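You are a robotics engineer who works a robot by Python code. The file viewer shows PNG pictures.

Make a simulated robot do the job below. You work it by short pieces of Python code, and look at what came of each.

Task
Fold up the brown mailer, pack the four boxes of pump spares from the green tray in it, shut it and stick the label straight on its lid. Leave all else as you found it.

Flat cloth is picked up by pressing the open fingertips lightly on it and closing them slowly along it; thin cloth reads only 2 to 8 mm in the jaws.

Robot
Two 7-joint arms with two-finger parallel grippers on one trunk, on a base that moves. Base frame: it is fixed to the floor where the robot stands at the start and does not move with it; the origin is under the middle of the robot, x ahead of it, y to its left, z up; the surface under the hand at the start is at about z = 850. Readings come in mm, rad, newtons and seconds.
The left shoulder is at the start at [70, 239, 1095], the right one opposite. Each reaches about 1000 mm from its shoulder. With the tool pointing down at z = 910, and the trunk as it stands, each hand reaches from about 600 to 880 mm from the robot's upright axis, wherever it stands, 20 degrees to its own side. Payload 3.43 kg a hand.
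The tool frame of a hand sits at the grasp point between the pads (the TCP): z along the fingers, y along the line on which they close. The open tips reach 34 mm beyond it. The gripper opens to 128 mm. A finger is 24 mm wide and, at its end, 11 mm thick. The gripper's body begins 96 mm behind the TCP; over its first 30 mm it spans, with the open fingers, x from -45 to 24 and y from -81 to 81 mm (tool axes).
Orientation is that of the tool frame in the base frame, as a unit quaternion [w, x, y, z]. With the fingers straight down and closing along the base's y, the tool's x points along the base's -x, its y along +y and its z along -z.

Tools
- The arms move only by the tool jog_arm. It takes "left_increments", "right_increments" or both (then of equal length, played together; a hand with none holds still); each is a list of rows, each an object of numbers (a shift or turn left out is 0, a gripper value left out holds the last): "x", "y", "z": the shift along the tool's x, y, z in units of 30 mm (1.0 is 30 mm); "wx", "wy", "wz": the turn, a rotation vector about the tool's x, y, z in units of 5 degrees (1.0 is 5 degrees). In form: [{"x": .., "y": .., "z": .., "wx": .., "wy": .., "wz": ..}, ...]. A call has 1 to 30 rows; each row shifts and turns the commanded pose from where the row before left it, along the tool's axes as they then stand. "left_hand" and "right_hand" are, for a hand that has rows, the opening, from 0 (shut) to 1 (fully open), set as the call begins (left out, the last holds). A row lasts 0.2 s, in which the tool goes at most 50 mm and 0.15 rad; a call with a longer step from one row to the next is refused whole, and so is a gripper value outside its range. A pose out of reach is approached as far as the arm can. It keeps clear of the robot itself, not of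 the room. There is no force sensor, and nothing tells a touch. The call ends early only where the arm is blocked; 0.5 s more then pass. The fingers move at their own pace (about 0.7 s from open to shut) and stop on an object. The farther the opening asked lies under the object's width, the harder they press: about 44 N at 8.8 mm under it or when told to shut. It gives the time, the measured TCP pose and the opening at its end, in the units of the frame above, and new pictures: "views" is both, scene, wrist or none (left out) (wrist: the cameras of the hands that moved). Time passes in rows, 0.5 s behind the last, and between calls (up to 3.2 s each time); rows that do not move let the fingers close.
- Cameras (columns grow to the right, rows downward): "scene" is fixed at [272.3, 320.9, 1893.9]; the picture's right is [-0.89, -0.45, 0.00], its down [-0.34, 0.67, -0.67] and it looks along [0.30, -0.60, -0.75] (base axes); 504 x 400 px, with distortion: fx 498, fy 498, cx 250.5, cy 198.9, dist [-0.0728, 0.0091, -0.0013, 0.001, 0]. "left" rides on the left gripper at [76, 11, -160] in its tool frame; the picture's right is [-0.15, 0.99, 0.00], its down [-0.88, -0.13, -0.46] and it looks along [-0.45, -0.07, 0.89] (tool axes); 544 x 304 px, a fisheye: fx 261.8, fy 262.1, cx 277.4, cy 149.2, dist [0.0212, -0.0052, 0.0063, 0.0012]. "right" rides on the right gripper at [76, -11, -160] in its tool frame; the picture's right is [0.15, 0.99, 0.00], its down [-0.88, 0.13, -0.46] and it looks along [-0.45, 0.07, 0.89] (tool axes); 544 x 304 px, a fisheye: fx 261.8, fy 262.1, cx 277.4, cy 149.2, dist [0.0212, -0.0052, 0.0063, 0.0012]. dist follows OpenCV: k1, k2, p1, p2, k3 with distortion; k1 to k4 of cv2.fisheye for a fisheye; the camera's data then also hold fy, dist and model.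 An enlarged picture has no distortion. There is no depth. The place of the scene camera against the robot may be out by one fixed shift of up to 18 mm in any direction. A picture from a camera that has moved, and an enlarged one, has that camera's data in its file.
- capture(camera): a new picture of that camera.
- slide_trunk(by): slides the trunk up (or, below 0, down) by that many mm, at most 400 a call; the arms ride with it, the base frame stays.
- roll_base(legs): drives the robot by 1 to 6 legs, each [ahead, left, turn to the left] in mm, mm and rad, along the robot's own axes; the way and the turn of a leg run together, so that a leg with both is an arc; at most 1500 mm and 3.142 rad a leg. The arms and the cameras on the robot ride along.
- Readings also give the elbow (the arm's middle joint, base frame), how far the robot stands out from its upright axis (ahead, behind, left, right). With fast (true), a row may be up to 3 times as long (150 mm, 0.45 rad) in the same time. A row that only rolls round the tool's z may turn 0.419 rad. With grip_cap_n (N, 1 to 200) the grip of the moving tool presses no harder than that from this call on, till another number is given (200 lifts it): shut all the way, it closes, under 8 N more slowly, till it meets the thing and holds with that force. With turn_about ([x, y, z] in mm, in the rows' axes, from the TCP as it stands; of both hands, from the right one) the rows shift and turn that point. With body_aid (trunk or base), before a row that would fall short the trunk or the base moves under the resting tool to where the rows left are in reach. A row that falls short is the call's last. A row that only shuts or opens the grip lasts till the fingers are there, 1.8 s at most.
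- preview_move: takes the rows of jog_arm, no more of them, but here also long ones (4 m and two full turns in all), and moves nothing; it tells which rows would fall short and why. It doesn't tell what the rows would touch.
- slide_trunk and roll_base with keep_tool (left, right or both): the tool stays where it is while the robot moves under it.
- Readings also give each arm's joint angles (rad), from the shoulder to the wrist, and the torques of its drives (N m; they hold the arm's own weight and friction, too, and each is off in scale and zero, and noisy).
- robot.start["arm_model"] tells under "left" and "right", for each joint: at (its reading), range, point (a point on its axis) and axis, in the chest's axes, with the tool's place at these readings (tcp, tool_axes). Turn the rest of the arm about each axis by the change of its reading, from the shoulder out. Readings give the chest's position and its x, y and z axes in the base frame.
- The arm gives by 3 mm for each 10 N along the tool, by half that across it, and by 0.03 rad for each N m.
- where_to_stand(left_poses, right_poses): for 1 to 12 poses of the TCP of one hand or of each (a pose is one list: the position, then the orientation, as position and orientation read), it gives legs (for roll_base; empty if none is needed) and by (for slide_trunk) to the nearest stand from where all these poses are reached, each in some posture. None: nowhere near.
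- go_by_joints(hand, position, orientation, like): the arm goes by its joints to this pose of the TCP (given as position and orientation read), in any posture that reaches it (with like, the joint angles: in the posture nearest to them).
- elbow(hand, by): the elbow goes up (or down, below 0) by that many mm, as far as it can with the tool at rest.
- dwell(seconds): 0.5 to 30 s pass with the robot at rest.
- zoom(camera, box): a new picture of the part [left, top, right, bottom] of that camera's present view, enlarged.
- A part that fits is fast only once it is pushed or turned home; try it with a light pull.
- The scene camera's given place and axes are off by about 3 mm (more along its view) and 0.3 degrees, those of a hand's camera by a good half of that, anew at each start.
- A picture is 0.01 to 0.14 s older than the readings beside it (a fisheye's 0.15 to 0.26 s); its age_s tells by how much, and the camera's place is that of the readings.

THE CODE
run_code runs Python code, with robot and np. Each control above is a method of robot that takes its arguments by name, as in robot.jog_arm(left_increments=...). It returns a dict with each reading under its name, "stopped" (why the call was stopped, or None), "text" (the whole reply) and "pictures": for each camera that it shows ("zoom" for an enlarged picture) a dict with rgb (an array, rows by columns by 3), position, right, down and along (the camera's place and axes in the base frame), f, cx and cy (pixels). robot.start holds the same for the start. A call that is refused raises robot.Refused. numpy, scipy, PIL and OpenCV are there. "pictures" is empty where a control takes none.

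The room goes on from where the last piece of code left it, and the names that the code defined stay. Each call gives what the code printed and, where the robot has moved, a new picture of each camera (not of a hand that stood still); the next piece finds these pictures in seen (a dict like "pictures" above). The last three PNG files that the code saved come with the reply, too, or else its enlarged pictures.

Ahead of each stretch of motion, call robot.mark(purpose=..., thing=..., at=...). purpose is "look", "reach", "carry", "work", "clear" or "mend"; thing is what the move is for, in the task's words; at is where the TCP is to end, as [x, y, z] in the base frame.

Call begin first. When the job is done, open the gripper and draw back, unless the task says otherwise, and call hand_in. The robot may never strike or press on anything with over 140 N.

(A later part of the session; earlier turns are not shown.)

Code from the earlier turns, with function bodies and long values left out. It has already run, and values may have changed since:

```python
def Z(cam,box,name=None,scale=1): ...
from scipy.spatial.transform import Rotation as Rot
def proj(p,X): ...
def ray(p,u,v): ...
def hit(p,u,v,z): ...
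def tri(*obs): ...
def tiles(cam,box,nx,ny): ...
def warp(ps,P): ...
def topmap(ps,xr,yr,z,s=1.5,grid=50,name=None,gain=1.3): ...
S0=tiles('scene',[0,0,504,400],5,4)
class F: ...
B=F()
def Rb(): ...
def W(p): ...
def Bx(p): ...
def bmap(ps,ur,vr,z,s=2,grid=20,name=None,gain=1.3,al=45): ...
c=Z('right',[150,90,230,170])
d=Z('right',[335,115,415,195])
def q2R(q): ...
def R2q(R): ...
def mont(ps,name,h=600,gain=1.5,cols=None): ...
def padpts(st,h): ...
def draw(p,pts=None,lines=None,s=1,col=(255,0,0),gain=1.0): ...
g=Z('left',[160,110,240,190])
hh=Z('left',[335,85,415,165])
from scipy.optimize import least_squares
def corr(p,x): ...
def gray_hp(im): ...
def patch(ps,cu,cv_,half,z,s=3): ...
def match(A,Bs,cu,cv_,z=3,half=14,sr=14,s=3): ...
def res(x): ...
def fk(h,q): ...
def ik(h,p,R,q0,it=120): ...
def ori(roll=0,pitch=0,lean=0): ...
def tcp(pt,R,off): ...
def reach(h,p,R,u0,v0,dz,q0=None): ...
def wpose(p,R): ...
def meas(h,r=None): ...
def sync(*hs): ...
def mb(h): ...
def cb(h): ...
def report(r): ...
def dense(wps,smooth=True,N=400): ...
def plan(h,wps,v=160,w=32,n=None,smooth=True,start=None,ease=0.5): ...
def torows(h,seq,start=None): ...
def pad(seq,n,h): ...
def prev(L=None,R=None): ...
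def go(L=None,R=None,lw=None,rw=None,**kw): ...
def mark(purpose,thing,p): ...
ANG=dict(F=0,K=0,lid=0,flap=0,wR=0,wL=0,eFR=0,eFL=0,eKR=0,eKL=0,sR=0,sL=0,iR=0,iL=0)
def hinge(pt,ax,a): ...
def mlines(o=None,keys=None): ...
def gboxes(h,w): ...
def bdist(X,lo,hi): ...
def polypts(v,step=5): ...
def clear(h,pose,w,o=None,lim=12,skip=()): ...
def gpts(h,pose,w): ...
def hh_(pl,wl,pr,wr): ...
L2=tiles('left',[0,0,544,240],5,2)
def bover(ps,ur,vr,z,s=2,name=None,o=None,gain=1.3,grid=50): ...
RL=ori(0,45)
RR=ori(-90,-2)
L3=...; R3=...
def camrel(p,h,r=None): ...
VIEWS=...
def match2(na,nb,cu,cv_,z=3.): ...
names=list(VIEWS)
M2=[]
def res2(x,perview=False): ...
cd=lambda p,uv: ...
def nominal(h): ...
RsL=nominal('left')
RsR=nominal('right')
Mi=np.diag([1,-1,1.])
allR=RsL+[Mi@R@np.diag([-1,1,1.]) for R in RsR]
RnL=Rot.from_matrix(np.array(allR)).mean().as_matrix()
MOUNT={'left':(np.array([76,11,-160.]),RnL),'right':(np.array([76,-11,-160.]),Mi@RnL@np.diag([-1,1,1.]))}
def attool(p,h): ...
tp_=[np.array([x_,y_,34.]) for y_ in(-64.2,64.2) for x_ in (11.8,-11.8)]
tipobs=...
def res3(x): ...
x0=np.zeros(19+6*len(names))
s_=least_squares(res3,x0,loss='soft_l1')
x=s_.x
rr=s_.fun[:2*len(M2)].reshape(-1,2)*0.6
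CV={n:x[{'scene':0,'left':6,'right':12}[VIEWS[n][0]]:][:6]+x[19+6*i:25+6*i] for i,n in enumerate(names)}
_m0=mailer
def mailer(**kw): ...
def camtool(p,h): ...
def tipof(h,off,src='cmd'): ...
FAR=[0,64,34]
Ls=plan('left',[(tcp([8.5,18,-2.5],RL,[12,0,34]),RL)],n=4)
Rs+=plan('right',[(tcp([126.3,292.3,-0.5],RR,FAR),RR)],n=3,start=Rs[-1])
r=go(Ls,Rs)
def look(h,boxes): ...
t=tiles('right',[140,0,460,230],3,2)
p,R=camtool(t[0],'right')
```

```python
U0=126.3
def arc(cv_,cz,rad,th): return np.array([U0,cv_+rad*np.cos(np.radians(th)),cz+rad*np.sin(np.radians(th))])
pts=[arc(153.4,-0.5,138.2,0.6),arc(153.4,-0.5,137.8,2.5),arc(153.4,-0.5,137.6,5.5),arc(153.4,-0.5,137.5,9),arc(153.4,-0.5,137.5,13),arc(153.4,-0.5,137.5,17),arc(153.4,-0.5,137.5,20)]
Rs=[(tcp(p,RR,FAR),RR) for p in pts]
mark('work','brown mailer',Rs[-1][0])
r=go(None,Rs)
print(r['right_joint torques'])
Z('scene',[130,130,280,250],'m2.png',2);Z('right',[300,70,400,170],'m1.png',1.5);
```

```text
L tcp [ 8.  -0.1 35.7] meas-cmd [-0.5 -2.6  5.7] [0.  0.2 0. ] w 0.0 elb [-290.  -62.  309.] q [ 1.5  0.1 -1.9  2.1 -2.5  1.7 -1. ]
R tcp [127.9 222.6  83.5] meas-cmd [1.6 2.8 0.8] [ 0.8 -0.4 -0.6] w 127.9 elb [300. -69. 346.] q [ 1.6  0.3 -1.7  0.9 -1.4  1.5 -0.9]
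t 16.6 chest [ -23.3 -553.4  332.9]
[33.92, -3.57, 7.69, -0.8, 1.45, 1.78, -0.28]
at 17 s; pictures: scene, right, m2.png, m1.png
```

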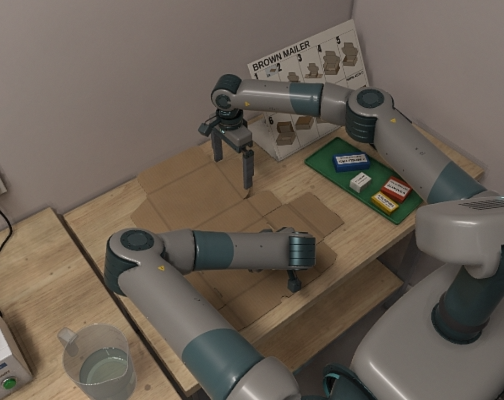

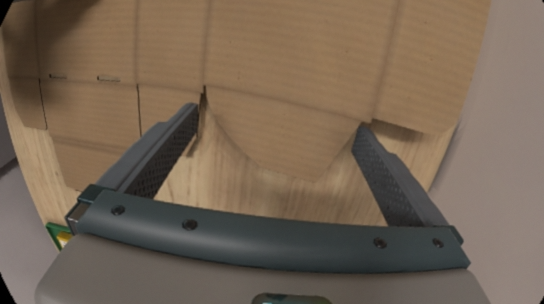

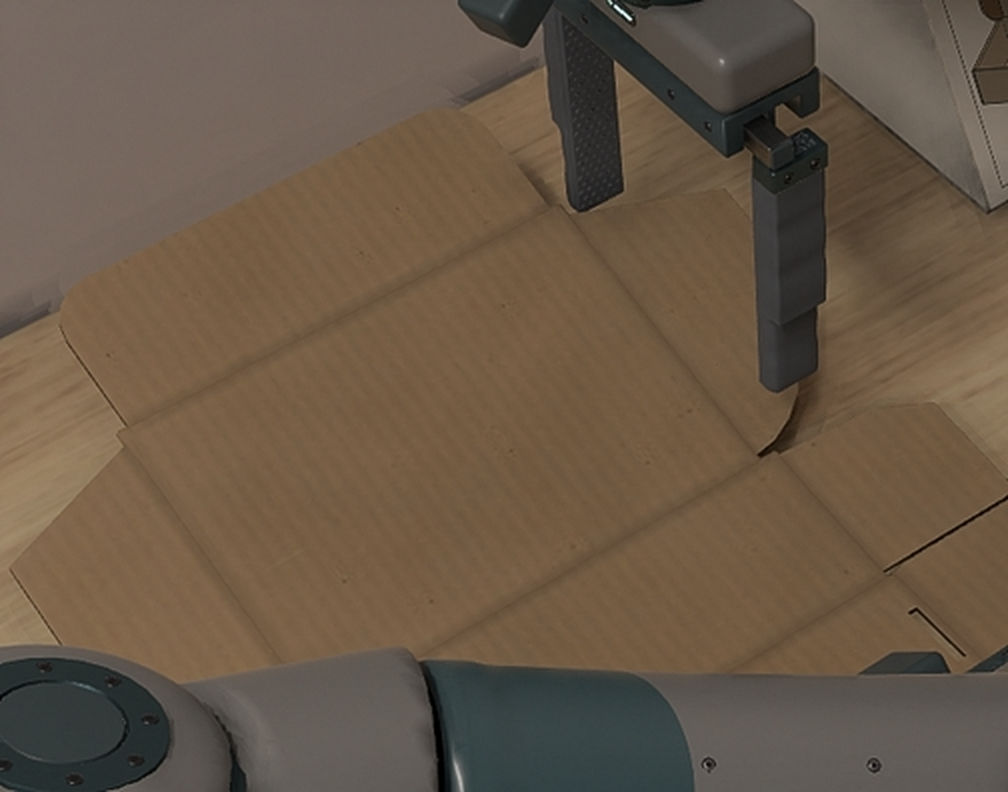

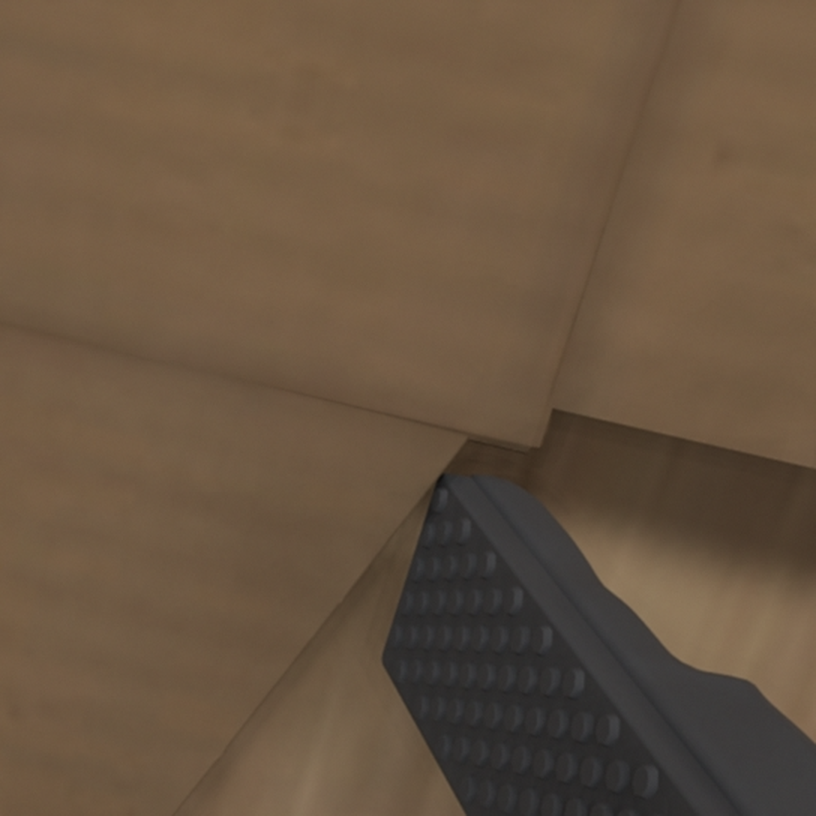

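```python
def Rw(yaw,lean,pitch=-2): return Rot.from_euler('z',yaw,degrees=True).as_matrix()@ori(-90,pitch,lean)
def edgept(u,beta,dr=0):
    r_=141.8-0.344*(u-110)+dr; return np.array([u,153.4+r_*np.cos(np.radians(beta)),-0.5+r_*np.sin(np.radians(beta))])
LC=np.array([12,64,34.])
print(tipof('right',LC),edgept(114.3,20,-2.8))
def pose_left(beta,yaw,lean,dr=-2.6):
    R=Rw(yaw,lean); return tcp(edgept(114.3,beta,dr),R,LC),R
def edge_in_tool(pose,beta,dr=-2.6):
    X=np.array([edgept(u,beta,dr) for u in np.arange(110,150,0.1)]); Y=(X-pose[0])@pose[1]
    return [(X[i],Y[i]) for i in (abs(Y[:,0]-12).argmin(),abs(Y[:,0]+12).argmin())]
for yaw in(-15,-17,-18,-19,-21):
    print(yaw,edge_in_tool(pose_left(25,yaw,22),25))
```

```text
[114.3 282.6  46.5] [114.3 282.6  46.5]
-15 [(array([114.3, 278.2,  57.7]), array([12., 64., 34.])), (array([137.7, 270.9,  54.3]), array([-12. ,  62.8,  28. ]))]
-17 [(array([114.3, 278.2,  57.7]), array([12., 64., 34.])), (array([137.7, 270.9,  54.3]), array([-12. ,  63.7,  28. ]))]
-18 [(array([114.3, 278.2,  57.7]), array([12., 64., 34.])), (array([137.7, 270.9,  54.3]), array([-12. ,  64.1,  28. ]))]
-19 [(array([114.3, 278.2,  57.7]), array([12., 64., 34.])), (array([137.7, 270.9,  54.3]), array([-12. ,  64.5,  28. ]))]
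-21 [(array([114.3, 278.2,  57.7]), array([12., 64., 34.])), (array([137.7, 270.9,  54.3]), array([-12. ,  65.4,  27.9]))]
at 17 s; pictures: none, as the robot has not moved
```

```python
RC=np.array([-12,64,28.])
Rs=[pose_left(20+2*t,-18*t,22*t) for t in (0.1,0.28,0.46,0.64,0.82,1.0)]
X0=Rs[-1][0]+Rs[-1][1]@RC; print(X0)
th0=np.degrees(np.arctan2(X0[2]+.5,X0[1]-76.4)); c0=np.hypot(X0[2]+.5,X0[1]-76.4); print(th0,c0)
def chain(th,c_,u=X0[0]): return np.array([u,76.4+c_*np.cos(np.radians(th)),-.5+c_*np.sin(np.radians(th))])
for th,c_,yaw in((th0+1,c0-.2,-21),(th0+4,c0,-22),(22,c0+.3,-22),(27,c0+.6,-22),(32,c0+.8,-22),(37,c0+.8,-22),(42,c0+.8,-22),(47,c0+.8,-22),(50,c0+.8,-22)):
    R=Rw(yaw,22); Rs.append((tcp(chain(th,c_),R,RC),R))
print(clear('right',Rs[-1],128,mailer(K=34,lid=25)))
if prev(None,Rs):
    mark('work','brown mailer',Rs[-1][0])
    r=go(None,Rs)
    print(r['right_joint torques'])
    draw(corr(Z('scene',[130,90,310,250]),'scene'),lines=mlines(mailer(K=34,lid=25)),s=2,gain=1.4).save('m1.png');Z('right',[300,70,400,170],'m2.png',1.5);
```

```text
[137.7 273.7  47.7]
13.716050854394929 203.1133794901298
[('lid', 'f+0', 7.8), ('wR', 'f+0', 0.2)]
preview: every row is in reach
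L tcp [ 8.4 -0.3 35.7] meas-cmd [-0.1 -2.7  5.7] [-0.2  0.2  0.1] w 0.0 elb [-296.  -63.  310.] q [ 1.5  0.1 -1.9  2.1 -2.5  1.7 -1.1]
R tcp [116.5 149.7 189.7] meas-cmd [2.3 0.7 1.5] [ 0.9 -0.6  0. ] w 127.9 elb [ 438. -122.  386.] q [ 1.7  0.6 -1.6  1.5 -1.3  1.3 -0.3]
t 20.1 chest [ -21.9 -553.3  330. ]
[28.31, -3.04, 8.91, -0.79, 1.26, 0.58, 0.07]
at 20 s; pictures: scene, right, m1.png, m2.png
```

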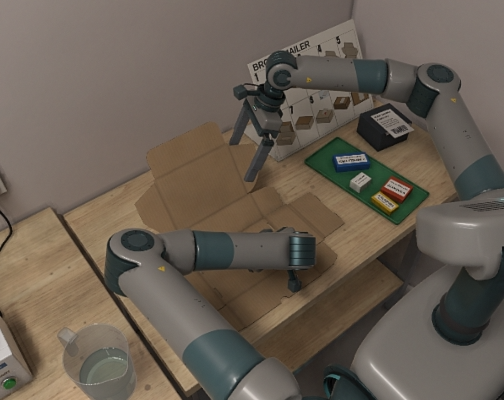

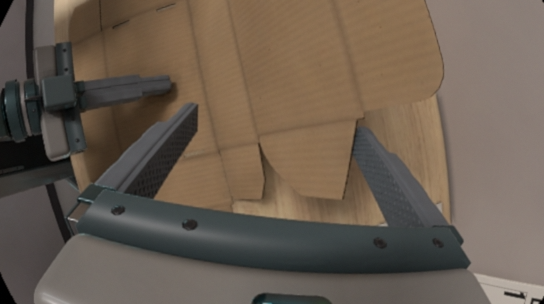

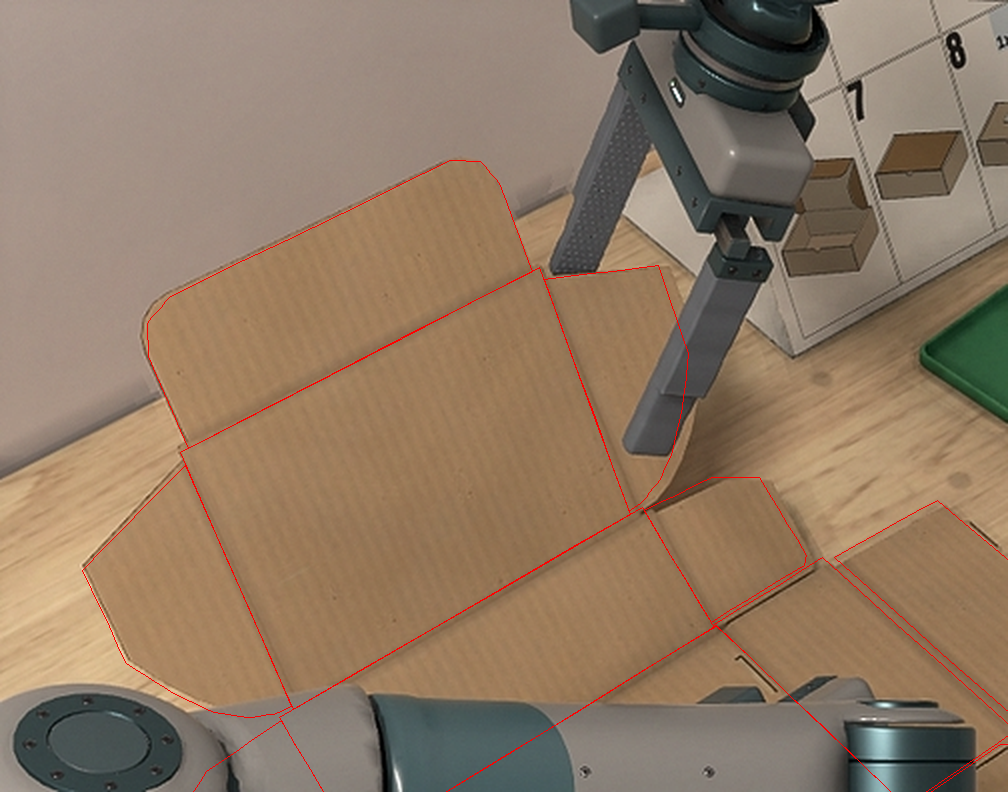

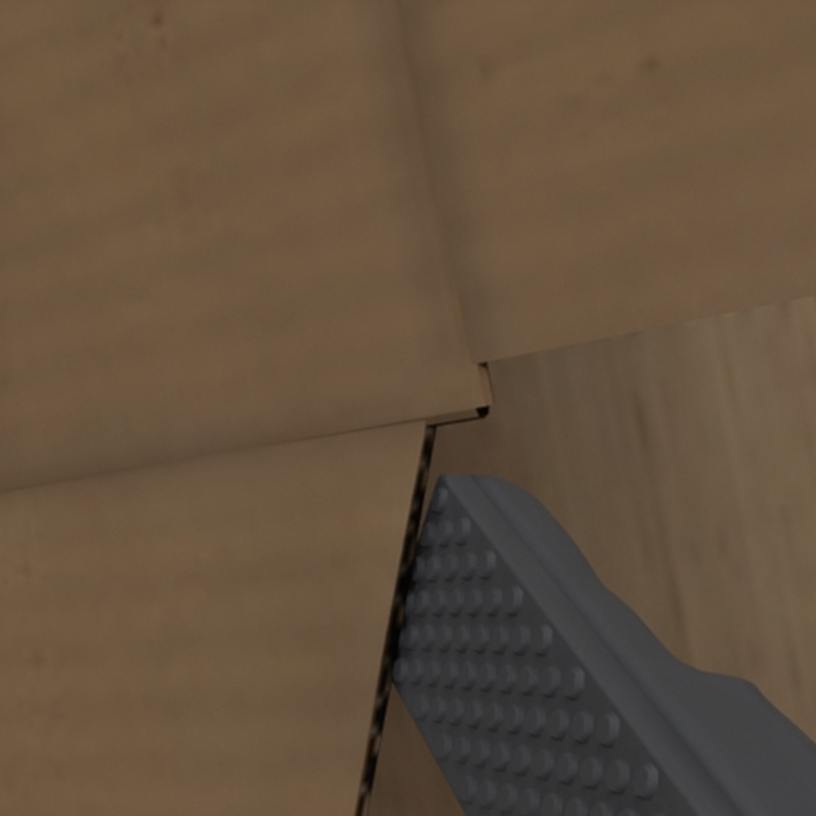

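```python
wps=[]
for th,c_,yaw,u in((56,c0+.8,-22,137.7),(62,c0+.8,-22,137.7),(68,c0+.6,-22,137.7),(74,c0-1,-21,137.7),(80,199,-18,137.5),(86,193,-13,137),(92,187,-8,136),(98,182,-4,135),(103,179,-2,134),(106,178,0,134)):
    R=Rw(yaw,22); wps.append((tcp(chain(th,c_,u),R,RC),R))
Rs=wps
print([hh_(cb('left'),0,p,128) for p in Rs])
print(clear('right',Rs[-1],128,mailer(K=95,lid=20)),clear('left',cb('left'),0,mailer(K=115,lid=25),lim=40))
if prev(None,Rs):
    mark('work','brown mailer',Rs[-1][0])
    r=go(None,Rs)
    print(r['right_joint torques'])
    sc=corr(Z('scene',[130,100,330,280]),'scene'); rc=corr(Z('right',[100,0,450,230]),'right');lc=corr(Z('left',[0,0,544,230]),'left')
    o=mailer(K=95,lid=20)
    draw(sc,lines=mlines(o),s=2,gain=1.4).save('m1.png');draw(rc,lines=mlines(o),s=2,gain=1.3).save('m2.png');draw(lc,lines=mlines(o),s=2,gain=1.3).save('m3.png')
```

```text
[103.0, 91.7, 82.1, 71.2, 58.3, 47.0, 34.9, 35.5, 39.1, 44.5]
[('lid', 'f+0', 2.9), ('wR', 'f+0', -0.5)] [('base', 'f-0', -0.3), ('K', 'f+0', 31.8), ('lid', 'body2', 0.0), ('flap', 'wrist', -9.2), ('wR', 'body', 35.1)]
preview: every row is in reach
L tcp [ 8.4 -0.1 35.7] meas-cmd [-0.1 -2.6  5.7] [0.  0.2 0. ] w 0.0 elb [-294.  -61.  310.] q [ 1.5  0.1 -1.9  2.1 -2.5  1.7 -1. ]
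R tcp [135.8 -35.5 202.6] meas-cmd [ 1.6  0.2 -0.5] [ 0.5 -0.3 -0.1] w 127.9 elb [ 519. -186.  387.] q [ 1.7  0.9 -1.5  2.  -1.2  1.3 -0.4]
t 23.3 chest [ -21.5 -555.4  336.4]
[23.58, -2.63, 9.13, -2.55, 0.28, -0.04, -0.05]
at 23 s; pictures: scene, right, m1.png, m2.png, m3.png
```

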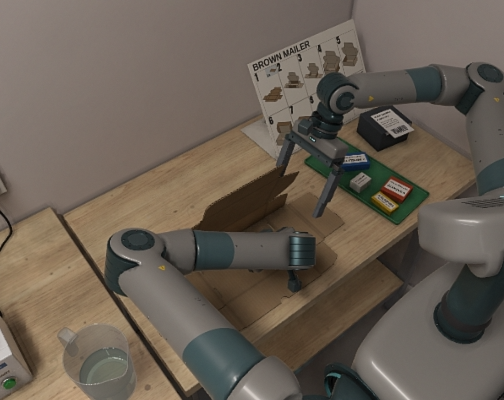

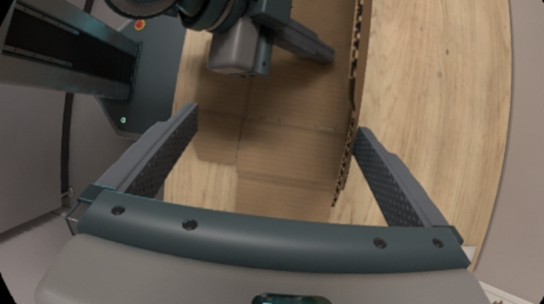

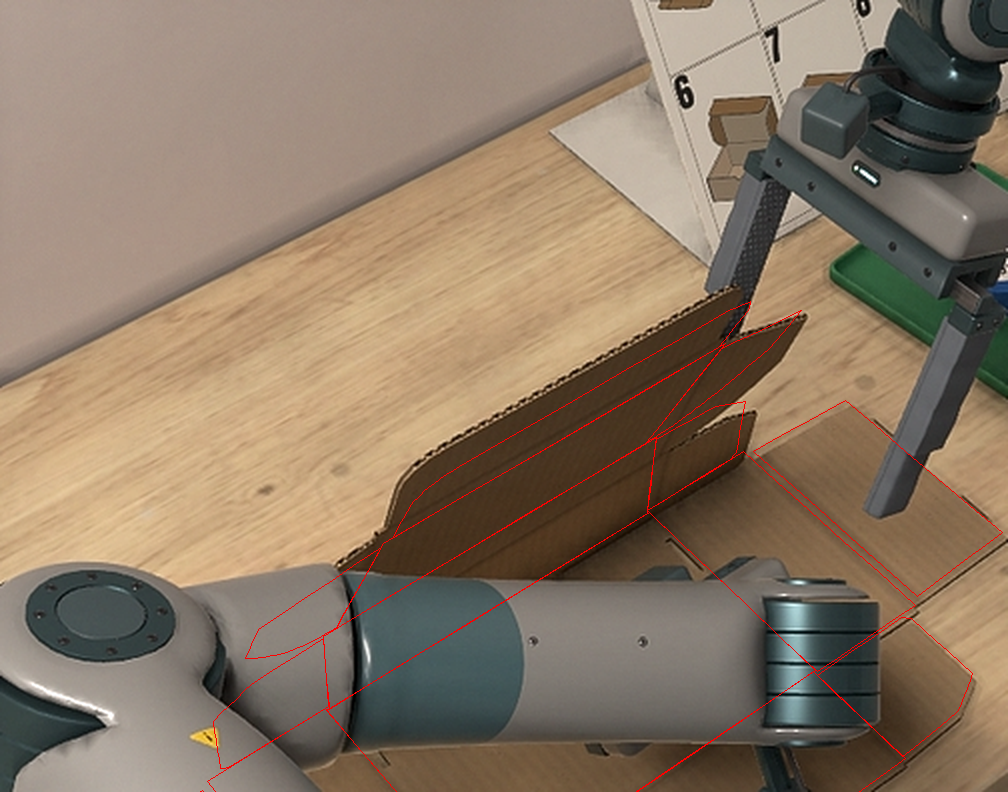

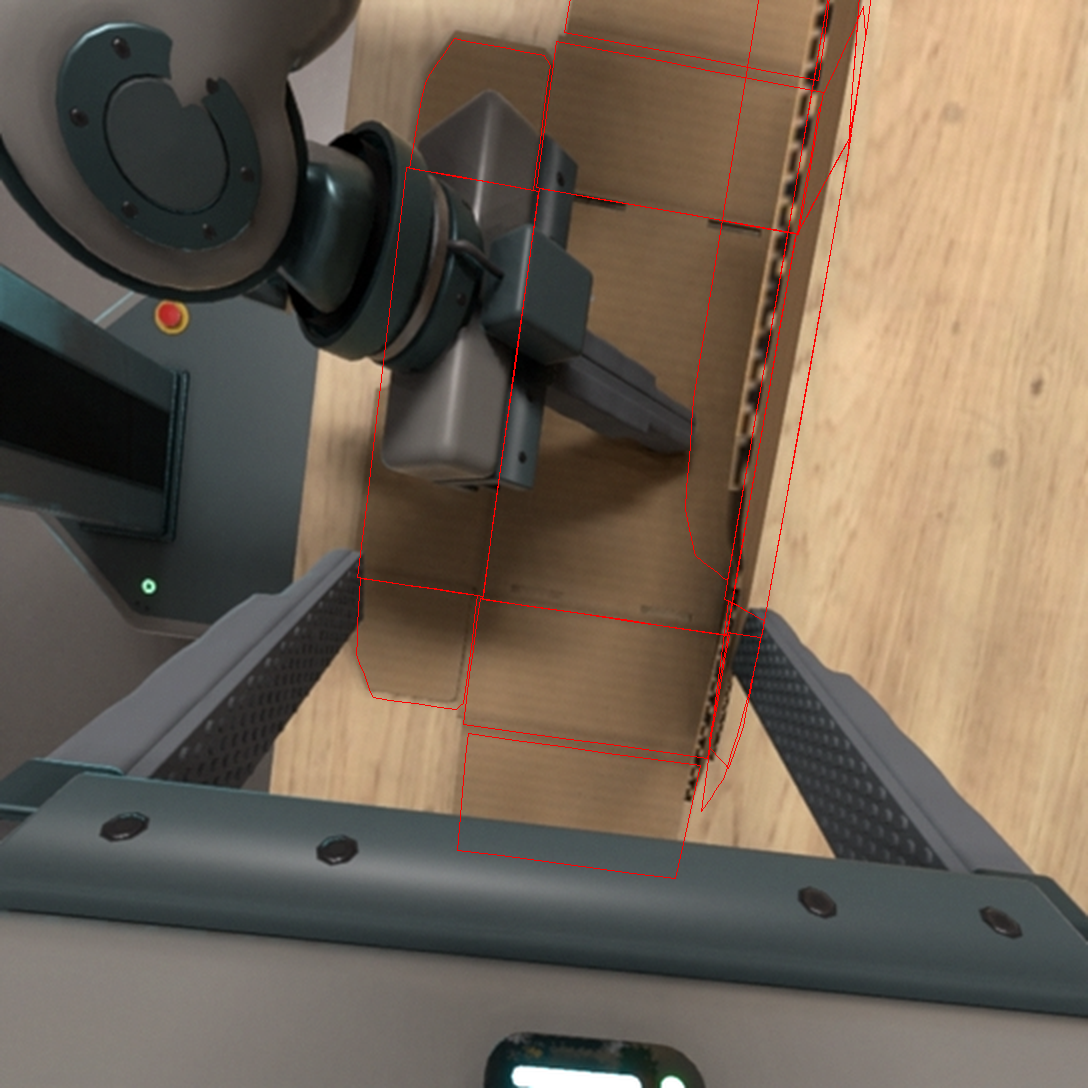

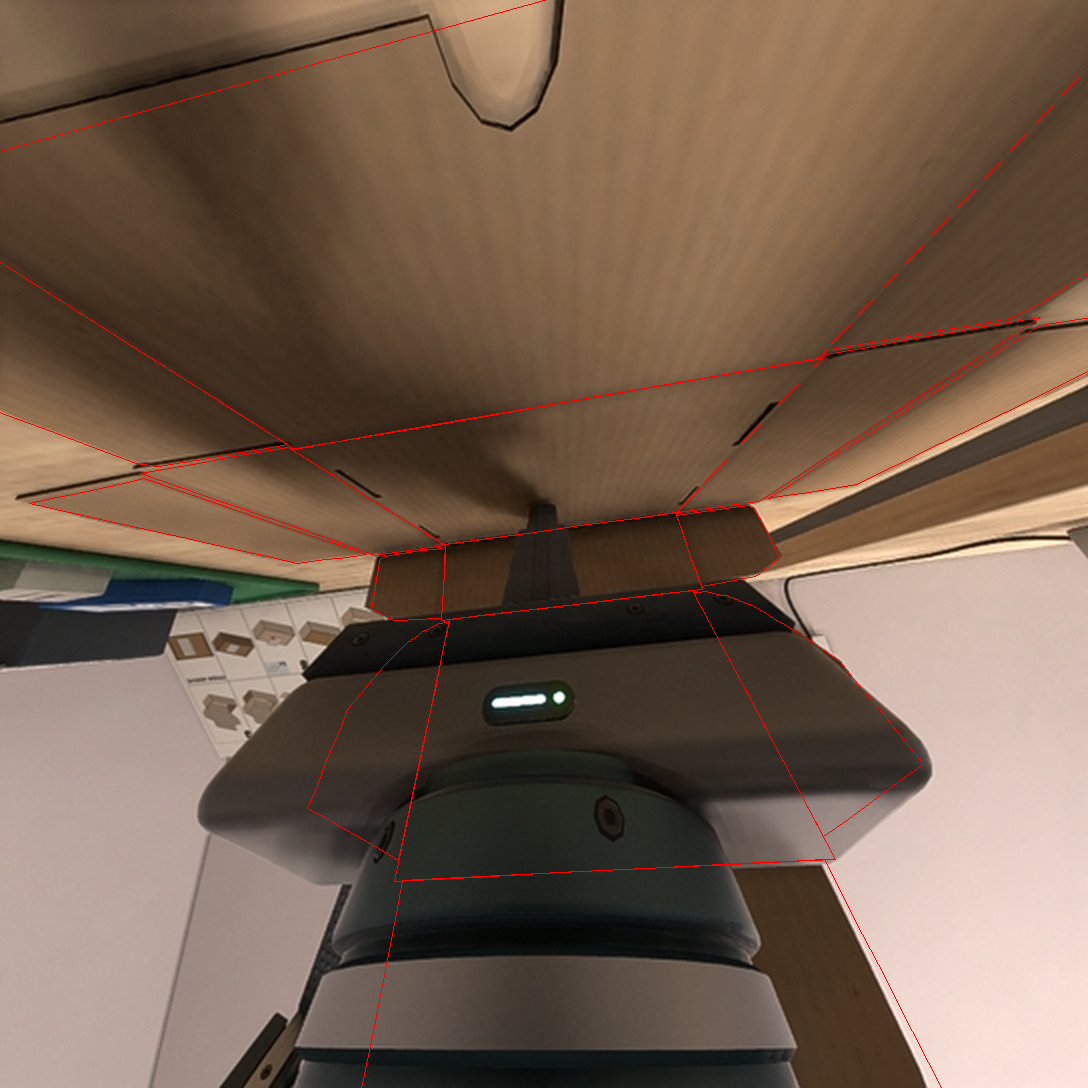

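```python
def fitang(obs,free,prior=None,pose=False):
    """obs: (pic, panel, vertex index or (i,j) edge, (u,v))"""
    def f(x):
        o=mailer(**dict(zip(free,x))); r=[]
        if pose:
            Rz=Rot.from_euler('z',x[-1],degrees=True).as_matrix(); o={k:v@Rz.T+[x[-3],x[-2],0] for k,v in o.items()}
        for p,k,i,uv in obs:
            if isinstance(i,int): X=W(o[k][i]); r+=list((proj(p,X)-uv)/p['f']*np.linalg.norm(X-p['position']))
            else:
                X=W(o[k][list(i)]); n=np.cross(X[0]-p['position'],X[1]-p['position']); n/=np.linalg.norm(n); r.append(n@ray(p,*uv)*np.linalg.norm(X.mean(0)-p['position']))
        r+=[(a-ANG[k])*0.002 for k,a in zip(free,x)]
        if pose: r+=[x[-3]*.05,x[-2]*.05,x[-1]*.1]
        return r
    s=least_squares(f,[ANG[k] for k in free]+([0,0,0] if pose else []))
    print(dict(zip(list(free)+['du','dv','dth'],np.round(s.x,1).tolist())),'res',s.fun); return s.x
H=lambda u,v:np.array([u,v])/2-0.25
ANG.update(K=100,lid=10)
x=fitang([(sc,'eKR',3,H(755,413)),(sc,'wR',6,H(806,316)),(sc,'flap',(4,5),H(700,304)),(sc,'flap',(4,5),H(450,443)),(rc,'flap',(4,5),H(738,450)),(rc,'flap',(4,5),H(810,100)),(rc,'wR',6,H(690,798)),
 (rc,'F',(2,3),H(362,540)),(rc,'F',(2,3),H(400,260)),(rc,'eFR',3,H(372,695)),(rc,'eFL',3,H(457,33)),(sc,'iR',(1,2),H(912,462)),(sc,'sR',(0,1),H(880,634))],['K','lid','wR','flap'],pose=True)
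t=tiles('right',[140,0,420,200],2,2)
mont([Z('scene',[235,160,305,240]),Z('right',[180,0,330,130])],'m1.png',h=700,gain=1.6)
```

```text
{'K': 103.7, 'lid': 1.4, 'wR': 10.6, 'flap': 13.3, 'du': -2.0, 'dv': 0.1, 'dth': -0.4} res [-0.6  0.4 -0.8  0.2  0.4  1.  -1.4  0.5 -0.8  1.4  0.6  1.8 -0.2 -1.4  0.8  0.4 -0.9  1.3  0.  -0.   0.   0.  -0.1  0.  -0. ]
at 23 s; pictures: m1.png
```

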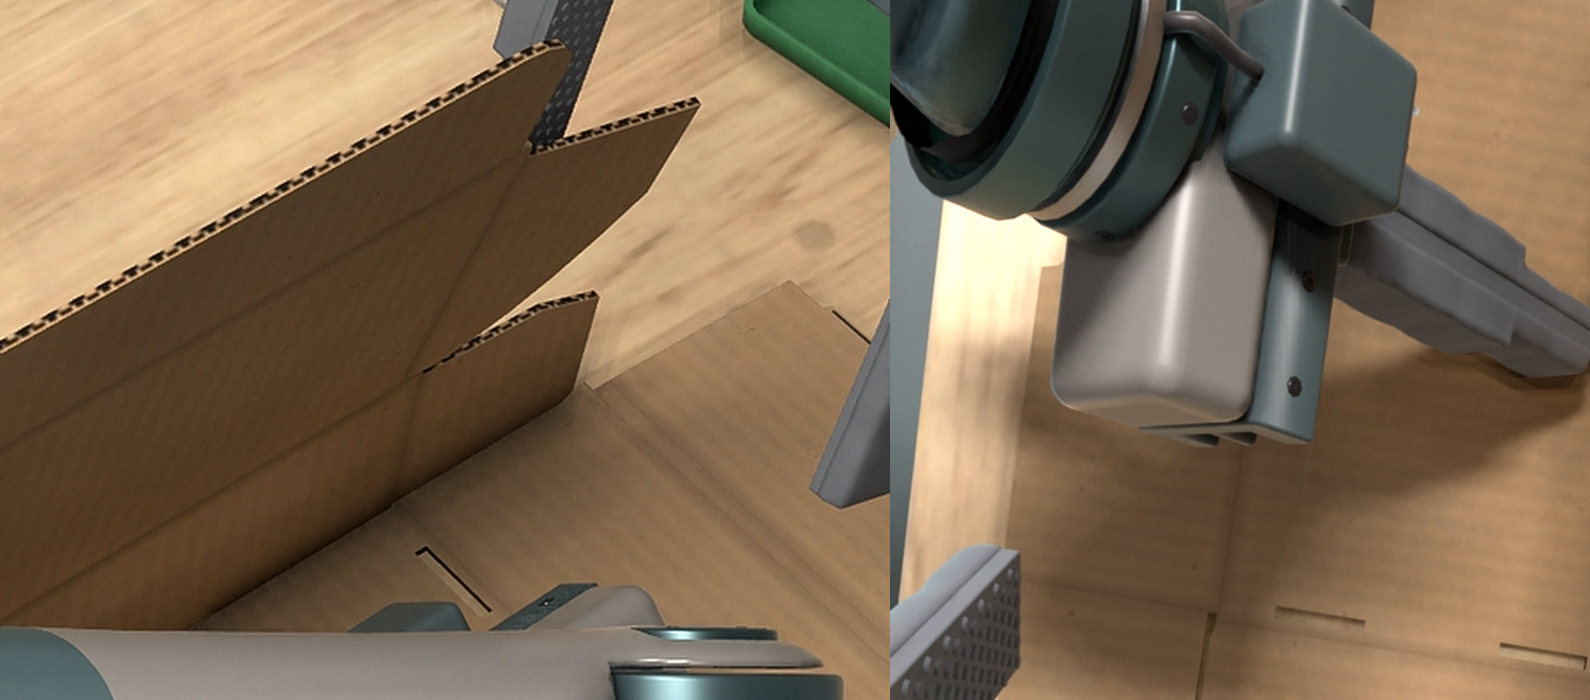

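```python
R=Rw(0,22)
print(clear('left',cb('left'),0,mailer(K=118,lid=7),lim=40))
Rs=[(tcp(chain(th,c_,134),R,RC),R) for th,c_ in((108.5,177),(112.5,176),(116.5,175),(119,174.5),(119,174.5),(116,175),(110,176),(103,177),(96,178),(90,179),(86,179.5))]
print([hh_(cb('left'),0,p,128) for p in Rs])
mark('work','brown mailer',Rs[-1][0])
r=go(None,Rs)
sc=corr(Z('scene',[130,100,330,280]),'scene'); rc=corr(Z('right',[100,0,450,230]),'right')
o=mailer(K=88,lid=0)
draw(sc,lines=mlines(o),s=2,gain=1.4).save('m1.png');draw(rc,lines=mlines(o),s=2,gain=1.3).save('m2.png')
```

```text
[('base', 'f-0', -0.3), ('K', 'f+0', 30.2), ('lid', 'body', 25.5), ('flap', 'wrist', 34.6)]
[45.4, 47.0, 48.5, 49.4, 49.4, 48.3, 45.8, 43.3, 43.2, 47.1, 51.4]
L tcp [ 8.4 -0.  35.7] meas-cmd [-0.1 -2.5  5.7] [0.  0.2 0. ] w 0.0 elb [-294.  -61.  310.] q [ 1.5  0.1 -1.9  2.1 -2.5  1.7 -1. ]
R tcp [135.8  26.1 208.3] meas-cmd [ 1.6  0.2 -2.8] [ 0.2 -0.1 -0.2] w 127.9 elb [ 497. -163.  388.] q [ 1.7  0.8 -1.5  1.8 -1.2  1.4 -0.5]
t 26.1 chest [ -21.5 -555.2  336.7]
at 26 s; pictures: scene, right, m1.png, m2.png
```

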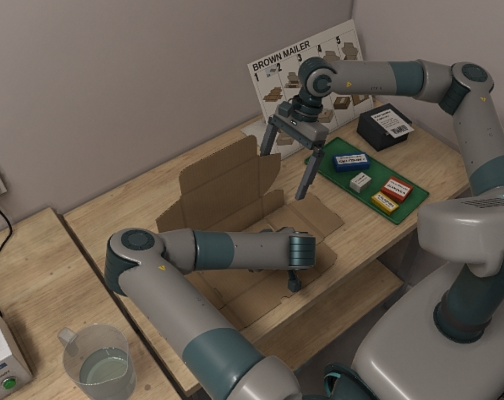

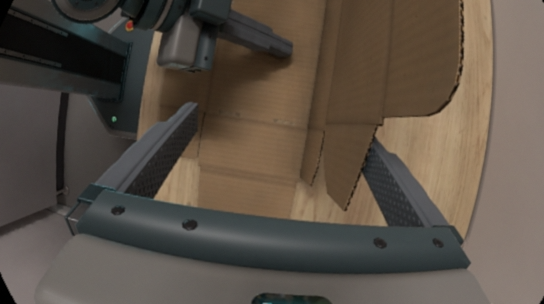

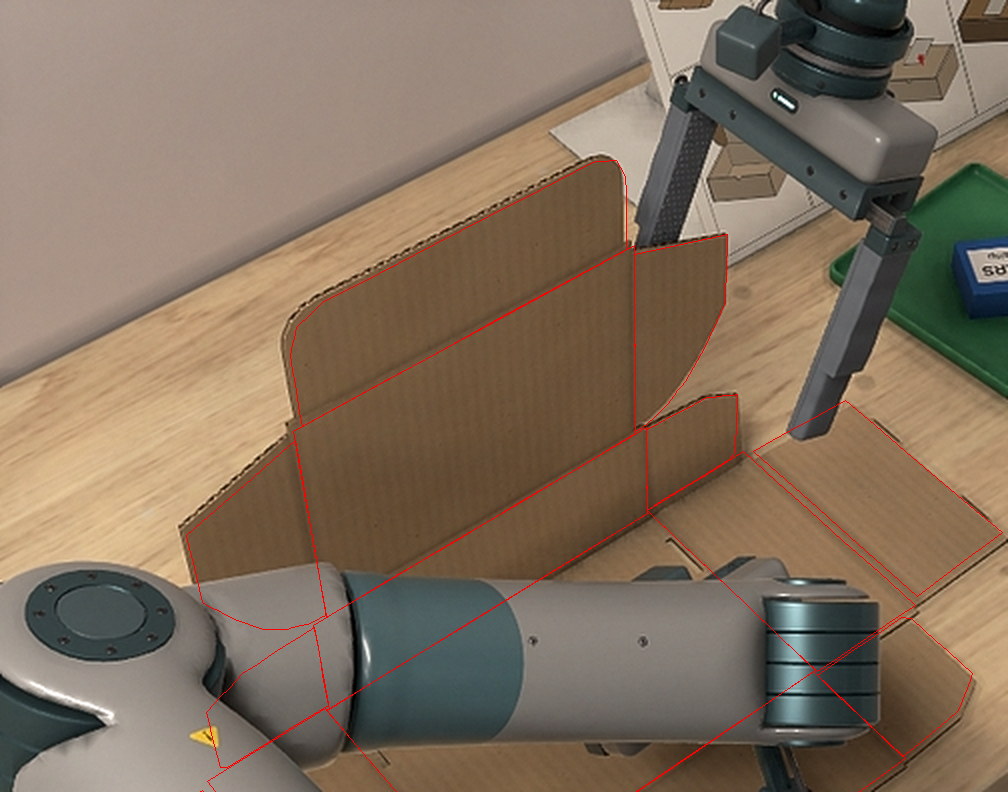

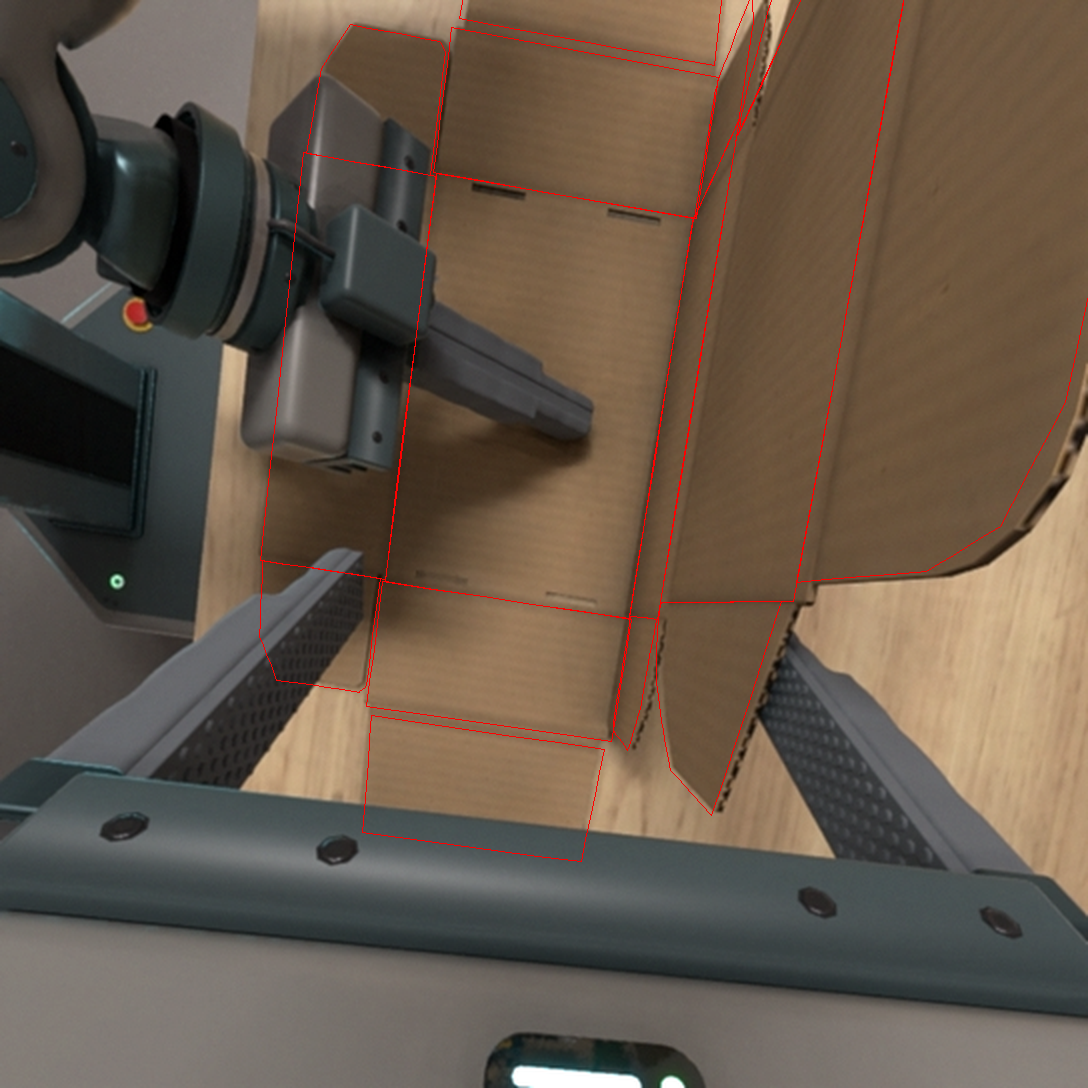

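```python
ANG.update(K=87,lid=0)
a1=corr(Z('right',[310,90,420,220]),'right'); a2=corr(Z('scene',[240,125,300,215]),'scene')
o=mailer()
mont([draw(a1,lines=mlines(o),s=2,gain=1.4),draw(a2,lines=mlines(o),s=2.5,gain=1.6)],'m1.png',h=1000,gain=1)
p,R=camtool(Z('right',[310,90,420,220]),'right'); print(p+R@np.array([-12,64,34]),p+R@np.array([12,64,34]))
print(r['right_joint torques'])
```

```text
[132.1  89.6 169.1] [109.9  89.5 178.1]
[28.18, -2.24, 10.34, -2.66, 0.11, -0.13, -0.03]
at 26 s; pictures: none, as the robot has not moved
```

View /workdir/runs/start0/m1.png

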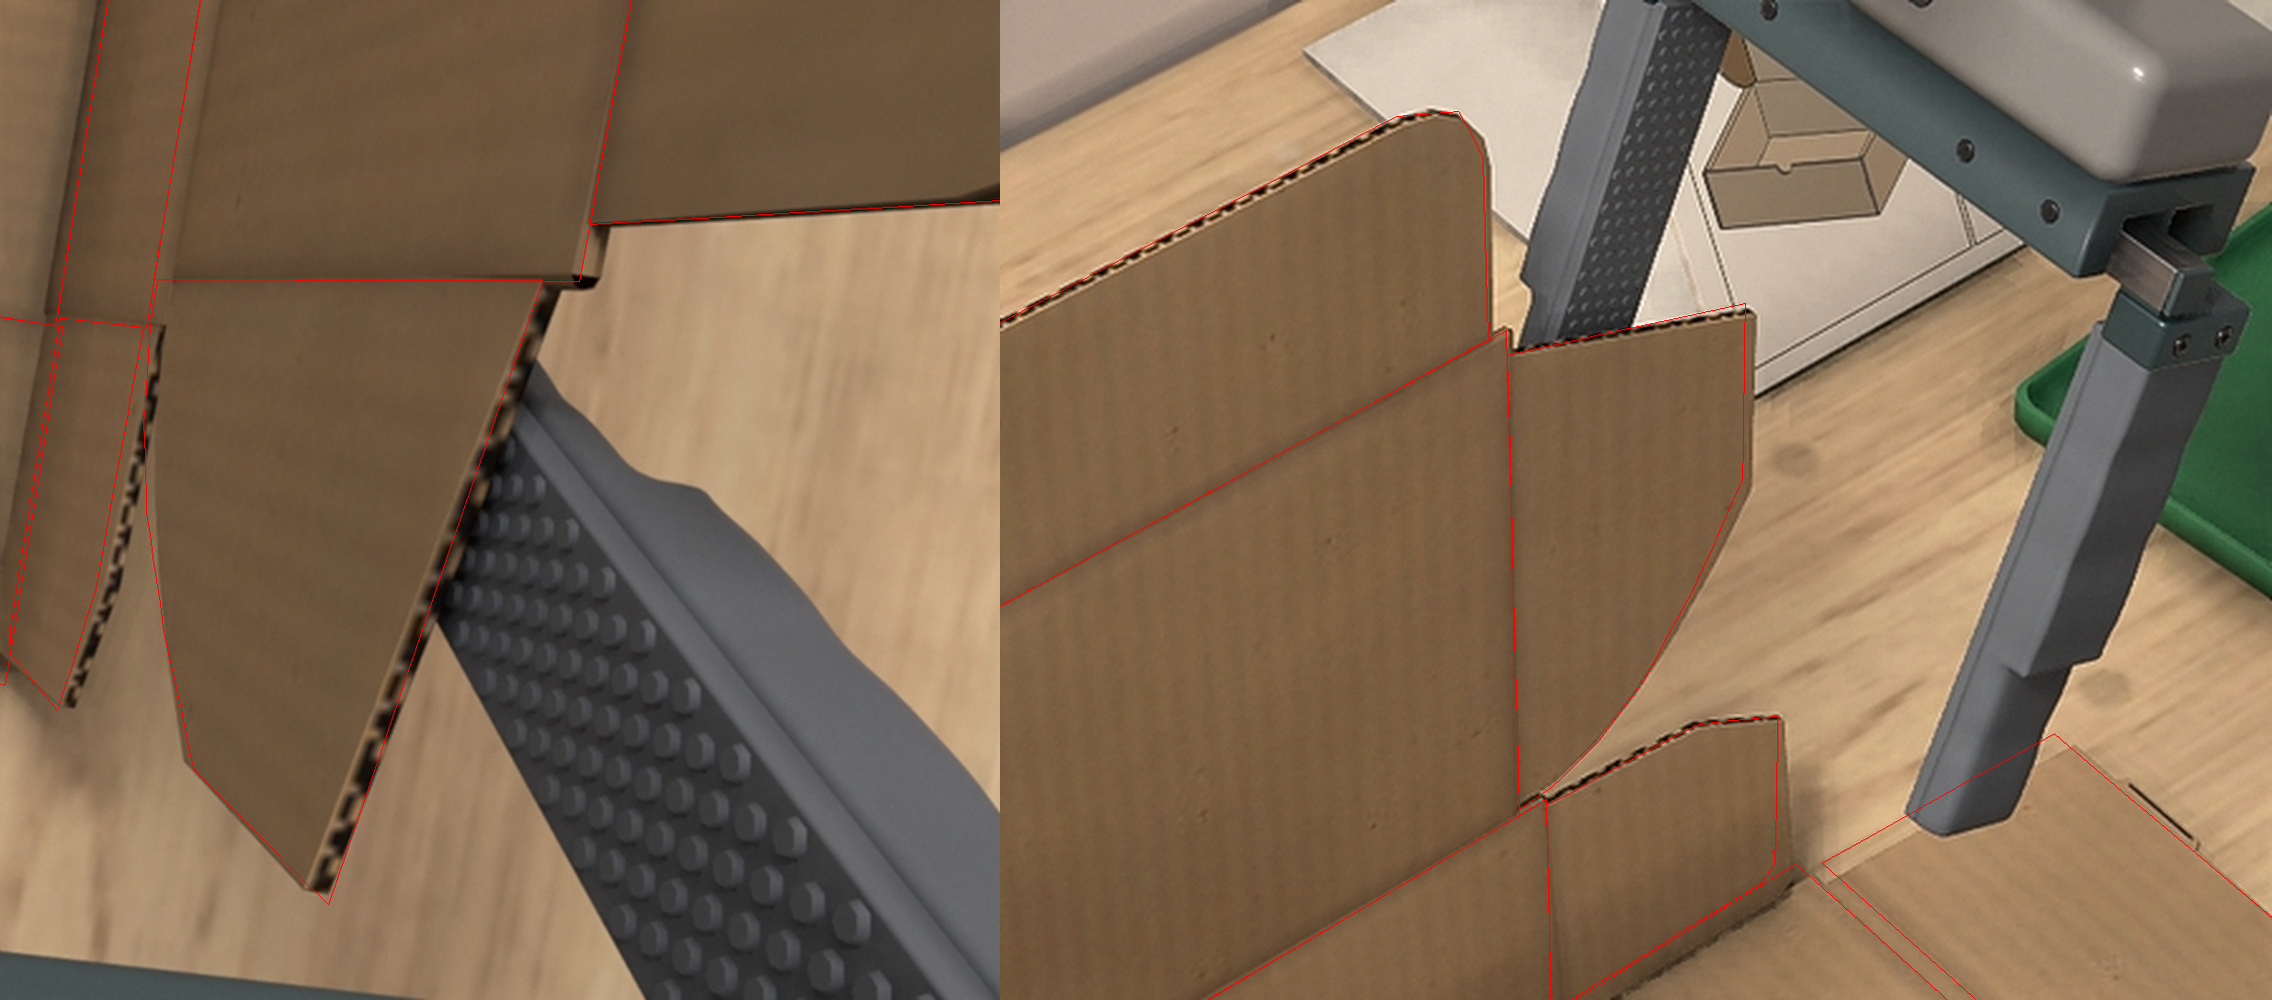

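```python
R=Rw(0,22)
Rs=plan('right',[(tcp(chain(80,182,140),R,RC),R),(tcp(chain(75,186,160),R,RC),R)],n=4)
mark('clear','brown mailer',Rs[-1][0])
r=go(None,Rs)
sc=corr(Z('scene',[130,100,330,280]),'scene'); rc=corr(Z('right',[100,0,450,230]),'right')
o=mailer(K=80,lid=0)
draw(sc,lines=mlines(o),s=2,gain=1.4).save('m1.png');draw(rc,lines=mlines(o),s=2,gain=1.3).save('m2.png')
```

```text
L tcp [ 8.8  0.5 34.9] meas-cmd [ 0.3 -2.   4.9] [0.  0.2 0. ] w 0.0 elb [-294.  -61.  310.] q [ 1.5  0.1 -1.9  2.1 -2.5  1.7 -1. ]
R tcp [160.4  62.7 210.3] meas-cmd [ 0.2  1.1 -1.4] [ 0.2 -0.1 -0.1] w 127.9 elb [ 491. -163.  386.] q [ 1.7  0.8 -1.5  1.7 -1.2  1.4 -0.7]
t 27.6 chest [ -21.4 -555.1  336.8]
at 28 s; pictures: scene, right, m1.png, m2.png
```

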